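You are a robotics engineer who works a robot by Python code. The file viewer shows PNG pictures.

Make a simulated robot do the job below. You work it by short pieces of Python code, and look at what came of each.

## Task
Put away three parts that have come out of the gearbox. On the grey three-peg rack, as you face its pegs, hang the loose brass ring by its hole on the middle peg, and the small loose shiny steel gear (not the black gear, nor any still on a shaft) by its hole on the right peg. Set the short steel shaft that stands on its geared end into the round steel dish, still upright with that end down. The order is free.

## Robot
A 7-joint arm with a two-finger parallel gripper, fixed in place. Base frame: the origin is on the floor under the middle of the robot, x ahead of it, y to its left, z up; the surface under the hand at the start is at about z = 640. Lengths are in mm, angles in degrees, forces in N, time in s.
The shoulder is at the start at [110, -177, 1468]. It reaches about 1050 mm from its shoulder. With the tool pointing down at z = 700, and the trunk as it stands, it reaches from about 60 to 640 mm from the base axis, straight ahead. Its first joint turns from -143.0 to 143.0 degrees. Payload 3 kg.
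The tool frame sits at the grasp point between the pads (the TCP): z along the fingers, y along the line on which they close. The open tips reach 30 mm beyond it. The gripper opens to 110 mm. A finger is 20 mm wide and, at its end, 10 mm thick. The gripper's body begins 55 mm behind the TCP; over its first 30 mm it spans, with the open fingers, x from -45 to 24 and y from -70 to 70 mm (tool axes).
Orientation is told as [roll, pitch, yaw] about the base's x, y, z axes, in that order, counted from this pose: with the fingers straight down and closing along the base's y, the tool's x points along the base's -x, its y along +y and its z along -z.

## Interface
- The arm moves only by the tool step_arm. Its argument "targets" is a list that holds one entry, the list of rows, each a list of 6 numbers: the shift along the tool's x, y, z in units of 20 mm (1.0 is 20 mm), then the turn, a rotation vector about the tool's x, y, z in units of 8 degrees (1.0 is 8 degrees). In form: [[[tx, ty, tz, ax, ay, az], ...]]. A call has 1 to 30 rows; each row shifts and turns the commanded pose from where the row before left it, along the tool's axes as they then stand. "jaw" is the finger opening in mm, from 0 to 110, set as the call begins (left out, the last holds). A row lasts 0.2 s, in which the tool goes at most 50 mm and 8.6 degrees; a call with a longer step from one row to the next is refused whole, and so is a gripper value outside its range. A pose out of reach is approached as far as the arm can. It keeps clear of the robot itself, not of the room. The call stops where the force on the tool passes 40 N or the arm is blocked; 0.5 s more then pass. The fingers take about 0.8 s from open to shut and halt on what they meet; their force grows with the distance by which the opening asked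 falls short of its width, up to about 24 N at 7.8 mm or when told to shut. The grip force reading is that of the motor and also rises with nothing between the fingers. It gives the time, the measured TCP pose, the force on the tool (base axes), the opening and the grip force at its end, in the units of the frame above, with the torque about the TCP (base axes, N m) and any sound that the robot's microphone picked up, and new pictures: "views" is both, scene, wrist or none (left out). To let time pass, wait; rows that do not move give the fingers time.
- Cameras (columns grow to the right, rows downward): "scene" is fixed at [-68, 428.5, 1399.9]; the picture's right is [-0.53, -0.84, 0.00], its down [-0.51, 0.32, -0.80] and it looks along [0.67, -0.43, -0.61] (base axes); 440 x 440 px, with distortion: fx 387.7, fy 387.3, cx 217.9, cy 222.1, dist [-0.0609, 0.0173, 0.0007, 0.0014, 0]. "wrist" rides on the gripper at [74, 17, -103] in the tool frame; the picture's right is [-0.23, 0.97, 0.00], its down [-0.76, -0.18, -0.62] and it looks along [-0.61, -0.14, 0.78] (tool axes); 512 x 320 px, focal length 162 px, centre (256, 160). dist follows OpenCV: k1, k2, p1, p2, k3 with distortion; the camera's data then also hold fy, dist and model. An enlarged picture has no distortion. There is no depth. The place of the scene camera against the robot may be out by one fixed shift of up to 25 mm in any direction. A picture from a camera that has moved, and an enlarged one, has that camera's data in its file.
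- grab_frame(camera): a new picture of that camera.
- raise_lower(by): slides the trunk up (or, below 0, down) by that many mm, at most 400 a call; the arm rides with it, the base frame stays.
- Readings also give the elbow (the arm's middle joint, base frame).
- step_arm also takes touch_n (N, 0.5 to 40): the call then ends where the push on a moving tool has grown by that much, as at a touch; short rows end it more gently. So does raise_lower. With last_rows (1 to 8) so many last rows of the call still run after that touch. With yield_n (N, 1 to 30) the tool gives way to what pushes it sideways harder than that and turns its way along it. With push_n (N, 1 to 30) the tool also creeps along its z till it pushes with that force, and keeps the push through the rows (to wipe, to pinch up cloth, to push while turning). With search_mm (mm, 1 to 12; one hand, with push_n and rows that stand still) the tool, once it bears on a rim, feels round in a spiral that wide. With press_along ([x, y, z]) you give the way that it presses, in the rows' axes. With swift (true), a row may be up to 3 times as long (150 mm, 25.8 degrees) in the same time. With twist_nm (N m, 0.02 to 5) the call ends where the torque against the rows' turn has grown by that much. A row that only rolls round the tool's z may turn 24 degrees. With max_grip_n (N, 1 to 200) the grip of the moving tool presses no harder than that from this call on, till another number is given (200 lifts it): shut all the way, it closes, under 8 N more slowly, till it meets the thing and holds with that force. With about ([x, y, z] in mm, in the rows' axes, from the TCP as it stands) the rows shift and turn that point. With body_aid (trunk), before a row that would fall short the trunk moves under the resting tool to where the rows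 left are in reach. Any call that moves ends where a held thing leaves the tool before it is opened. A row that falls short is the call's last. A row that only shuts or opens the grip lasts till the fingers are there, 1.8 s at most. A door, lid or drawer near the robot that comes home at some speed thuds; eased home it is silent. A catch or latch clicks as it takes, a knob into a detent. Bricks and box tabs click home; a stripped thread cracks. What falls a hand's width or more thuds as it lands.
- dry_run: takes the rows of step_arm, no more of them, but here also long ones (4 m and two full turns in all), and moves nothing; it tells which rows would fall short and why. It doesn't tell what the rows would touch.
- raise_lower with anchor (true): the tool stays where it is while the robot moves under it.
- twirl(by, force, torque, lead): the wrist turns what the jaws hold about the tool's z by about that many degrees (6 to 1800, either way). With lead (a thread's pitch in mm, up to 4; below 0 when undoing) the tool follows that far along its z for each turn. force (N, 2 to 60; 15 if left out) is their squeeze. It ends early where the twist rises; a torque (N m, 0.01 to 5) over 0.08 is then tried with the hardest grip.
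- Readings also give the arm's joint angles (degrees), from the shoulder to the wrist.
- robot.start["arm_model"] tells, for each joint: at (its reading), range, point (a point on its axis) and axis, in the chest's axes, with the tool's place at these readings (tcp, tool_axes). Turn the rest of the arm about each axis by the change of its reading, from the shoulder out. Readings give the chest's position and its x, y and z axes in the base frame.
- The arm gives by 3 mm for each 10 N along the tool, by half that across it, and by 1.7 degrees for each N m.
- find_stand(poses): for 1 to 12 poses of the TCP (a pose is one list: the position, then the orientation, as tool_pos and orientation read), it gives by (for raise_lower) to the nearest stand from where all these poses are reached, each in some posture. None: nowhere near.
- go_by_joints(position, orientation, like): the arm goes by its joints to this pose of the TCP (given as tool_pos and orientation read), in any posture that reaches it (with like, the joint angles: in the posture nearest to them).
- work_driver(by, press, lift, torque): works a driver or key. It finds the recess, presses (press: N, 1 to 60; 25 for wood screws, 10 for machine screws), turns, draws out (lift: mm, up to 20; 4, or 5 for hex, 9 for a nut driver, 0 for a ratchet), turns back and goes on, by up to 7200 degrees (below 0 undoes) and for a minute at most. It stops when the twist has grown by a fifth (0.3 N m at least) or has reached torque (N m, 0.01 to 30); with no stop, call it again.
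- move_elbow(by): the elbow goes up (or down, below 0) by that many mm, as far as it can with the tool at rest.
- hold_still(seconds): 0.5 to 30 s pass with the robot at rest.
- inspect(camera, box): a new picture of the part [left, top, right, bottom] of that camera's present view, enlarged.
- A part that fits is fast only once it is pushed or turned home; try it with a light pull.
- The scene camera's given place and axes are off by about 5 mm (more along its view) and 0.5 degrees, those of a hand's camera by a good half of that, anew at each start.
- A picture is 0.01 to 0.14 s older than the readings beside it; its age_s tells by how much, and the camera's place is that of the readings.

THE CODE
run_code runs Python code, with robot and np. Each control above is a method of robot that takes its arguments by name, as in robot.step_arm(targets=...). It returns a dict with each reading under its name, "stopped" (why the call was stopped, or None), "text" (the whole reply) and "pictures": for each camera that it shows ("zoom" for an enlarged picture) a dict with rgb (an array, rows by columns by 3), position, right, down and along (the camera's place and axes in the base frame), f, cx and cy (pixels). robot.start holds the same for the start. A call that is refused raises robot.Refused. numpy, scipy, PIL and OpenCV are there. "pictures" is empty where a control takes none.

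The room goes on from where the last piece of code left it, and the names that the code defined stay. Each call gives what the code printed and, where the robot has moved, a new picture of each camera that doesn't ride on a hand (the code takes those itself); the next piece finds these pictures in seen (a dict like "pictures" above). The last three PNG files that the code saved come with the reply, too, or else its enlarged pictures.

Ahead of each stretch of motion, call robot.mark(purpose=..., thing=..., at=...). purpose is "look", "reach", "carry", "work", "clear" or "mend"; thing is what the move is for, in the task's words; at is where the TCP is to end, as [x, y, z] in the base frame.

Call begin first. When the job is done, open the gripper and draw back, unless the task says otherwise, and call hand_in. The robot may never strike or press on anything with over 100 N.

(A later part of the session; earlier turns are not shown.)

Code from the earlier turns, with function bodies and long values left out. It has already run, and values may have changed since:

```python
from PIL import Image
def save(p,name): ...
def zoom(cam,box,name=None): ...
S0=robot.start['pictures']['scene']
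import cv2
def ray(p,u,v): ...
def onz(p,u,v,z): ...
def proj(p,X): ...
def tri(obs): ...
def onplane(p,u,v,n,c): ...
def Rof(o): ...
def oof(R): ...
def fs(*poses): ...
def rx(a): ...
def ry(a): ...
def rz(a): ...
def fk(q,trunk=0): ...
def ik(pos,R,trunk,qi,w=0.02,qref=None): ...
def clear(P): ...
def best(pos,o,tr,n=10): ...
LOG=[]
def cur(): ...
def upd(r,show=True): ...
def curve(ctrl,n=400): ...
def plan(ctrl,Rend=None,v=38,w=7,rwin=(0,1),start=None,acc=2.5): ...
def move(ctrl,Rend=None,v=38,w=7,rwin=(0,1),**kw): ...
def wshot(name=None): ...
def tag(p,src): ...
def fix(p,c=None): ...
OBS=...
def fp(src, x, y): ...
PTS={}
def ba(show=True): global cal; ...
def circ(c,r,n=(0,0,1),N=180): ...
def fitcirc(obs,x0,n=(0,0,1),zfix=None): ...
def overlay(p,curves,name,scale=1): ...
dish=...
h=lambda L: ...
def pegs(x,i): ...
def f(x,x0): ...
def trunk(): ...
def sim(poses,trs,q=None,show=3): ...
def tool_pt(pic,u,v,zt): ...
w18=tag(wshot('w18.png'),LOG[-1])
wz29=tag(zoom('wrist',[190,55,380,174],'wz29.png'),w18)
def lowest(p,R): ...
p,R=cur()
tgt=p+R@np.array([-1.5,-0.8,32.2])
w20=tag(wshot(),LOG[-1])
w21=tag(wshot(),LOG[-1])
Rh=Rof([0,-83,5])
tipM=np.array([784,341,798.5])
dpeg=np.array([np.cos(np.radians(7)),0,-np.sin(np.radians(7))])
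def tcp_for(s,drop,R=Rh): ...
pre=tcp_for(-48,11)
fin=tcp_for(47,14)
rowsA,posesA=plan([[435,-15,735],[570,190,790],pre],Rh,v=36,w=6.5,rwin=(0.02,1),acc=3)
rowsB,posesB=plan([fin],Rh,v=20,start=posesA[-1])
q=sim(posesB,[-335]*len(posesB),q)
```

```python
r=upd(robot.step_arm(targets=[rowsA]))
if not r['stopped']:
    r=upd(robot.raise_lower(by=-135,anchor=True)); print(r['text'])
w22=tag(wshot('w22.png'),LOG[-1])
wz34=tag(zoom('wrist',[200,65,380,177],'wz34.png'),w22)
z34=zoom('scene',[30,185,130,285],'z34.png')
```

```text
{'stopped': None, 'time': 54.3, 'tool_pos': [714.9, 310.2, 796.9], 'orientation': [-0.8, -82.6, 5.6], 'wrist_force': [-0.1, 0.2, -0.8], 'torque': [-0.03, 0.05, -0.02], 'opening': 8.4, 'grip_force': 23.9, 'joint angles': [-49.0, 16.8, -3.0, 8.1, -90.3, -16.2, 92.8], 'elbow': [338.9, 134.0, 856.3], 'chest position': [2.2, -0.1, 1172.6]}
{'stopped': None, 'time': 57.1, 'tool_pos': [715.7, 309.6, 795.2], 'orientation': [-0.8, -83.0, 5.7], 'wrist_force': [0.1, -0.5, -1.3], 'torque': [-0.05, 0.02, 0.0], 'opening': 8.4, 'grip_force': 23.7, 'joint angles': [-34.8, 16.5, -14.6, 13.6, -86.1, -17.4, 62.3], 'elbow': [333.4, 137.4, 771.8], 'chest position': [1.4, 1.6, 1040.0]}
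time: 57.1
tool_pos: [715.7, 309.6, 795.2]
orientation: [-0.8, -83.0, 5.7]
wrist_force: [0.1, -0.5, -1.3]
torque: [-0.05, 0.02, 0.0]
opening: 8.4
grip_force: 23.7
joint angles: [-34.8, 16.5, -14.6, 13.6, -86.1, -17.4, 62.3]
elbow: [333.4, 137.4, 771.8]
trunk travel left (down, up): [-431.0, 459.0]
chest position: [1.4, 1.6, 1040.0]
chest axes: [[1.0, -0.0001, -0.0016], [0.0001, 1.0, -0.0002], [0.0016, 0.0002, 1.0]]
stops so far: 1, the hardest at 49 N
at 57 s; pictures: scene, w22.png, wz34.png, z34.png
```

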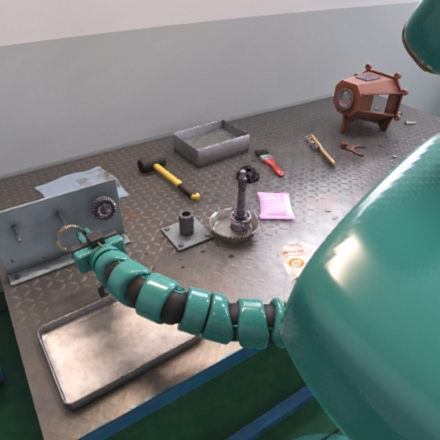

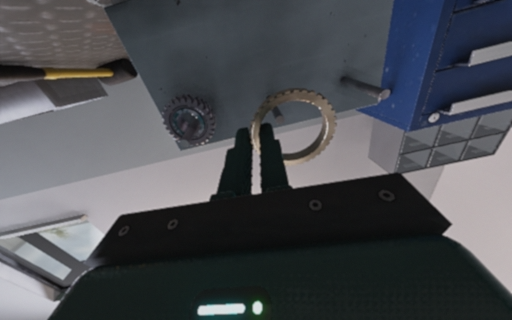

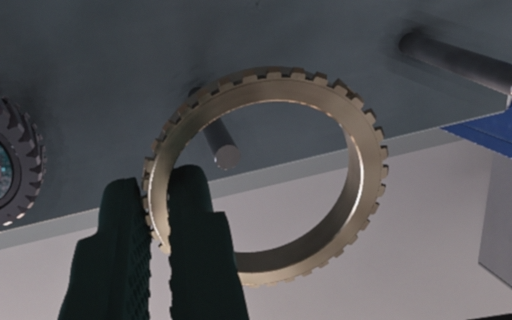

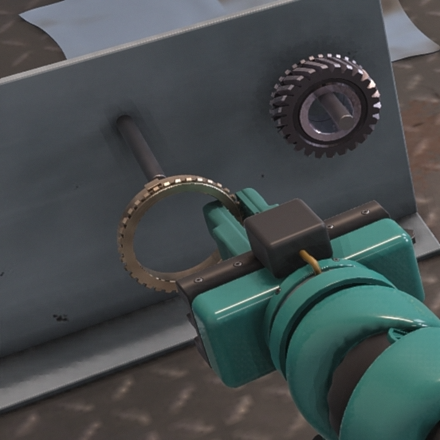

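```python
print('pred',proj(fix(wz34),tipM))
OBS['tipM']+=[(wz34,228,156),(wz29,467,117)]
tag(wz29,w18)
OBS['tipR']+=[(wz29,176,182)]
ba(False); print(PTS['tipM'],[float(np.linalg.norm(proj(fix(p),PTS['tipM'])[0]-(u,v)).round(1)) for p,u,v in OBS['tipM']],PTS['tipR'])
p,R=cur()
rt,e=fitcirc([(wz34,[(272,101),(361,170),(262,272),(168,178),(200,127),(335,118),(335,238)])],np.r_[p+R@[0,30,20],27.3],n=R[:,2])
print('ring in tool',R.T@(rt[:3]-p),rt[3],e)
print([tool_pt(wz34,u,v,20) for u,v in [(272,101),(361,170),(262,272),(168,178)]])
print('tip in tool',R.T@(PTS['tipM']-p))
```

```text
pred [[225.1 157.7]]
cal [-7.53  2.27 14.06  0.05  0.33 -0.13  1.87 -0.74  6.9   0.24 -0.17  0.19] 
sd [3.67 3.39 1.65 0.18 0.19 0.07 0.58 0.59 0.72 0.11 0.07 0.07]
[784.9 341.8 798.7] [0.6, 1.2, 0.0, 3.1, 1.9, 0.4] [784.5 229.1 798.6]
ring in tool [-1.5 31.7 17.9] 27.540180230589808 0.74
[array([24.5, 37.2, 20. ]), array([-0.4, 59.7, 20. ]), array([-30.5,  29.4,  20. ]), array([ 9.6,  6.9, 20. ])]
tip in tool [-12.2  26.1  70.7]
at 57 s; pictures: none, as the robot has not moved
```

```python
robot.mark(purpose='carry',thing='loose brass ring onto the middle peg',at=[810,308.7,773])
r=move([[770,308.8,789],[810,308.7,781.5]],None,v=17)
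if r and not r['stopped']:
    p,R=cur()
    d=R.T@np.array([0,0,-2.5])/20
    r=upd(robot.step_arm(targets=[[[*map(float,d),0,0,0]]*6],touch_n=2.5))
w23=tag(wshot('w23.png'),LOG[-1])
wz35=tag(zoom('wrist',[200,75,400,200],'wz35.png'),w23)
z35=zoom('scene',[25,180,115,270],'z35.png')
```

```text
{'stopped': None, 'time': 59.2, 'tool_pos': [810.6, 308.0, 783.0], 'orientation': [-0.2, -83.0, 5.1], 'wrist_force': [-0.1, -0.7, -1.4], 'torque': [-0.03, 0.04, 0.01], 'opening': 8.4, 'grip_force': 24.2, 'joint angles': [-39.6, 22.8, -4.8, 4.9, -85.5, -14.6, 85.4], 'elbow': [420.7, 141.7, 823.6], 'chest position': [1.8, 1.7, 1039.9]}
{'stopped': "stopped in row 5: the force on the tool changed by as much as was asked; the commanded pose now lies on the row's line, as far along as the tool got", 'time': 60.8, 'tool_pos': [810.3, 309.0, 773.5], 'orientation': [0.2, -83.0, 4.6], 'wrist_force': [0.0, -0.3, 1.1], 'torque': [0.06, -0.05, -0.03], 'opening': 8.4, 'grip_force': 24.0, 'joint angles': [-41.2, 22.9, -3.7, 4.3, -87.1, -14.4, 88.7], 'elbow': [418.9, 141.4, 822.0], 'chest position': [1.6, 1.5, 1039.9]}
at 61 s; pictures: scene, w23.png, wz35.png, z35.png
```

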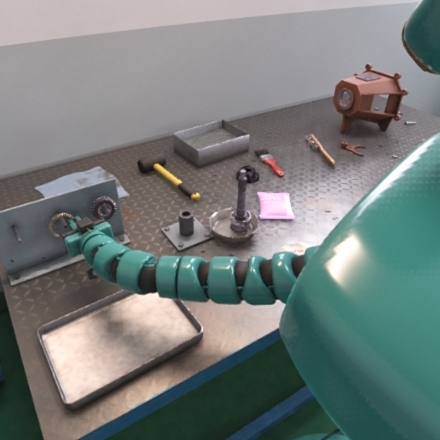

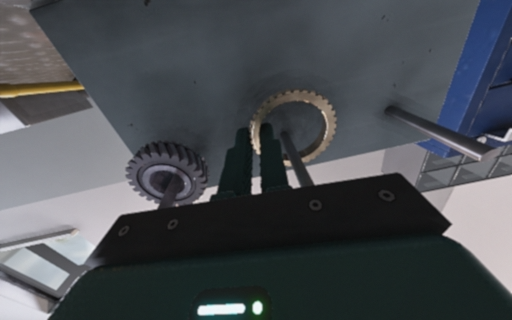

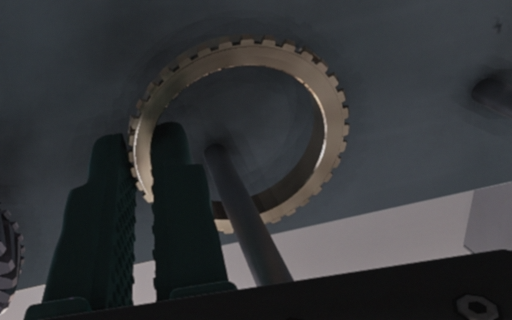

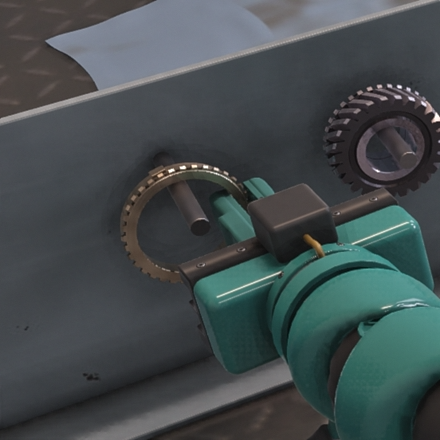

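```python
robot.mark(purpose='clear',thing='loose brass ring',at=[660,296,805])
upd(robot.step_arm(targets=[[[0]*6]],jaw=25))
p,R=cur()
r=move([p-80*R[:,2]],None,v=26)
p,R=cur()
r=move([p-70*R[:,2]+[0,0,15]],None,v=30,jaw=80)
w24=tag(wshot('w24.png'),LOG[-1])
z36=zoom('scene',[0,165,140,305],'z36.png')
z37=zoom('scene',[190,160,280,250],'z37.png')
```

```text
{'stopped': None, 'time': 61.5, 'tool_pos': [809.0, 310.5, 773.0], 'orientation': [0.2, -82.9, 4.6], 'wrist_force': [-0.1, -0.2, -0.1], 'torque': [0.01, 0.02, 0.02], 'opening': 25.3, 'grip_force': 0.1, 'joint angles': [-41.4, 23.0, -3.7, 4.1, -87.2, -14.4, 89.1], 'elbow': [420.4, 144.1, 821.4], 'chest position': [1.7, 1.7, 1039.9]}
{'stopped': None, 'time': 63.1, 'tool_pos': [731.7, 303.1, 782.2], 'orientation': [0.1, -83.1, 5.0], 'wrist_force': [-0.1, 0.4, 0.1], 'torque': [0.0, 0.0, 0.0], 'opening': 25.3, 'grip_force': 0.1, 'joint angles': [-36.5, 16.8, -11.7, 13.1, -83.0, -16.8, 64.5], 'elbow': [346.0, 131.2, 769.2], 'chest position': [1.4, 1.5, 1040.0]}
{'stopped': None, 'time': 65.3, 'tool_pos': [662.0, 297.7, 806.9], 'orientation': [-0.5, -82.8, 5.3], 'wrist_force': [0.0, -1.2, 0.2], 'torque': [-0.01, -0.01, 0.03], 'opening': 79.6, 'grip_force': 0.1, 'joint angles': [-39.8, 13.7, -15.9, 18.1, -85.6, -18.3, 51.2], 'elbow': [282.8, 136.9, 755.2], 'chest position': [1.1, 1.6, 1040.0]}
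at 65 s; pictures: scene, w24.png, z36.png, z37.png
```

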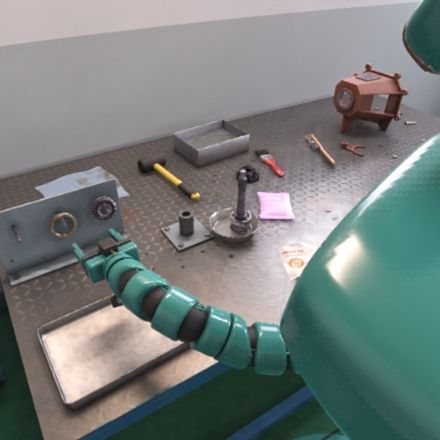

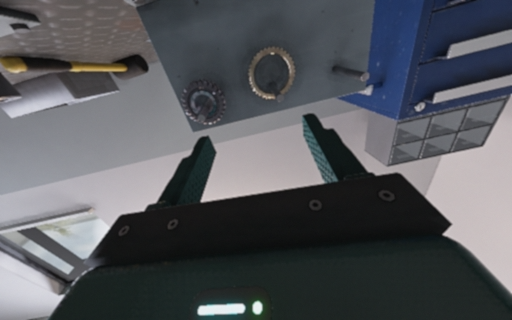

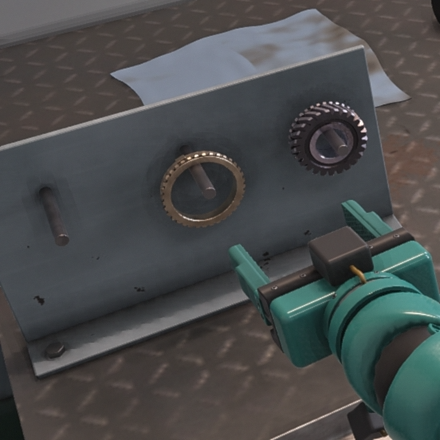

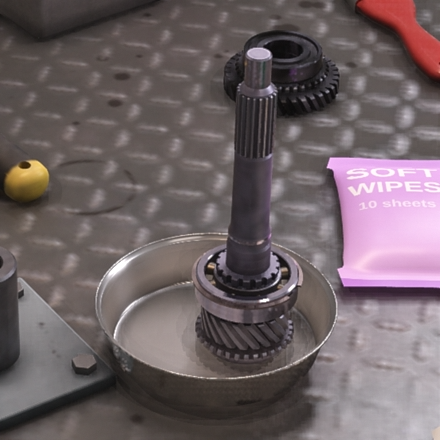

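```python
a=zoom('scene',[40,180,130,270]); r=robot.hold_still(seconds=3); b=zoom('scene',[40,180,130,270])
print(r['wrist_force'],np.abs(cv2.GaussianBlur(a['rgb'],(5,5),0).astype(int)-cv2.GaussianBlur(b['rgb'],(5,5),0)).max())
Image.fromarray(np.hstack([a['rgb'],b['rgb']])).save('c1.png')
S1=robot.grab_frame(camera='scene')['pictures']['scene']
Image.fromarray(cv2.resize(np.hstack([S0['rgb'],S1['rgb']]),None,fx=1.6,fy=1.6,interpolation=cv2.INTER_CUBIC)).save('c2.png')
overlay(z37,[np.array([[688.9,-129.9,655],[688.9,-129.9,859.4]]),circ(dish[:3],dish[3])],'c3.png',1.5)
```

```text
[-0.1, 0.5, 0.9] 48
at 68 s; pictures: scene, c1.png, c2.png, c3.png
```

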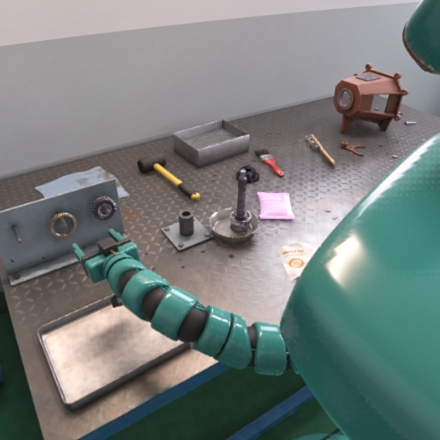

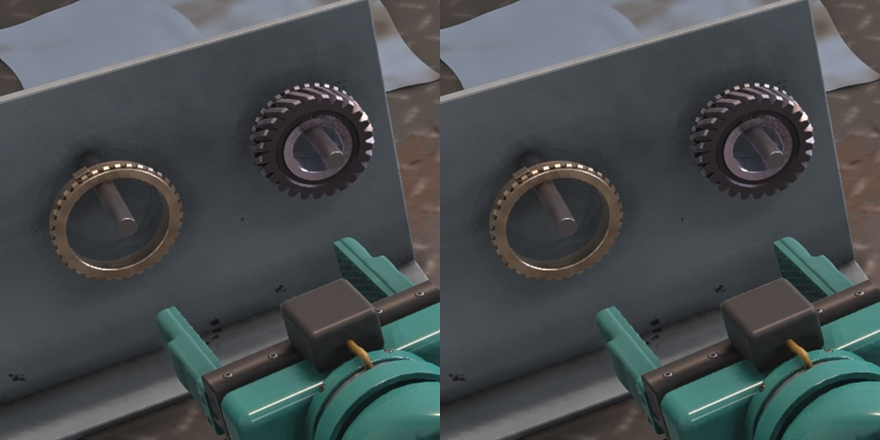

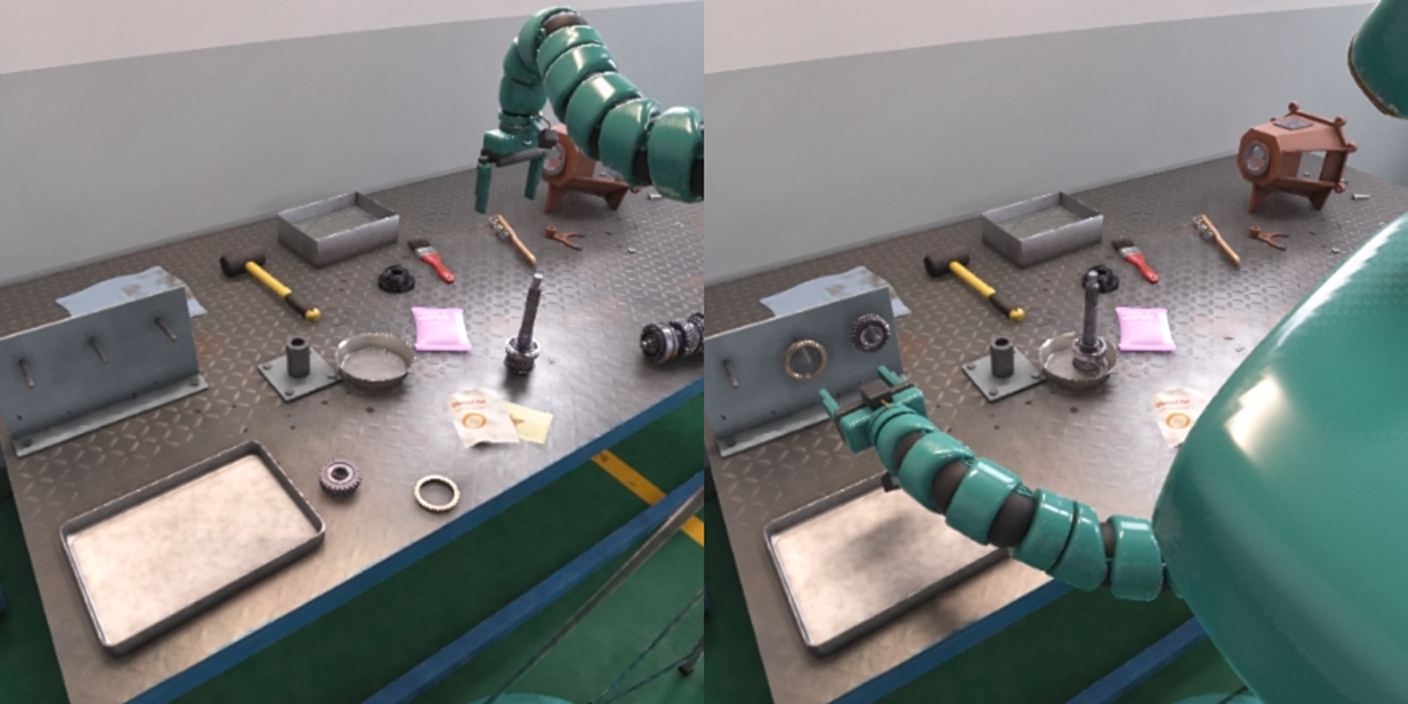

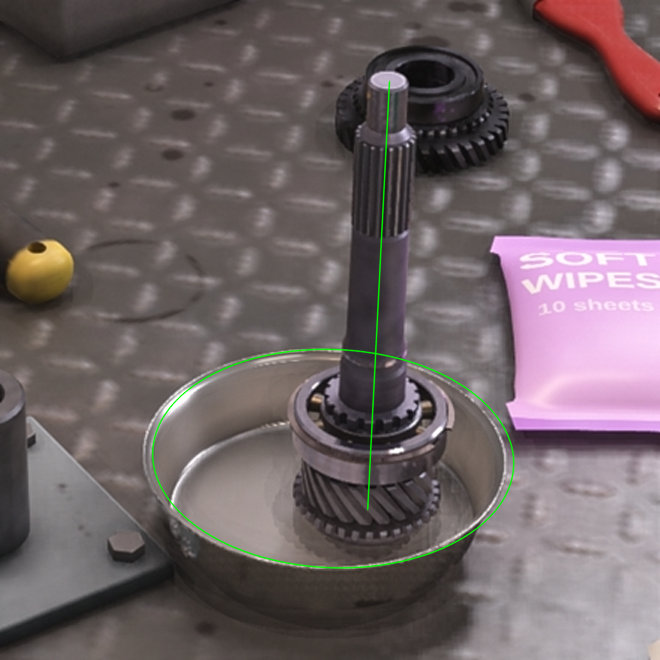

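Request:
hand_in()

```text
Handed in.
```

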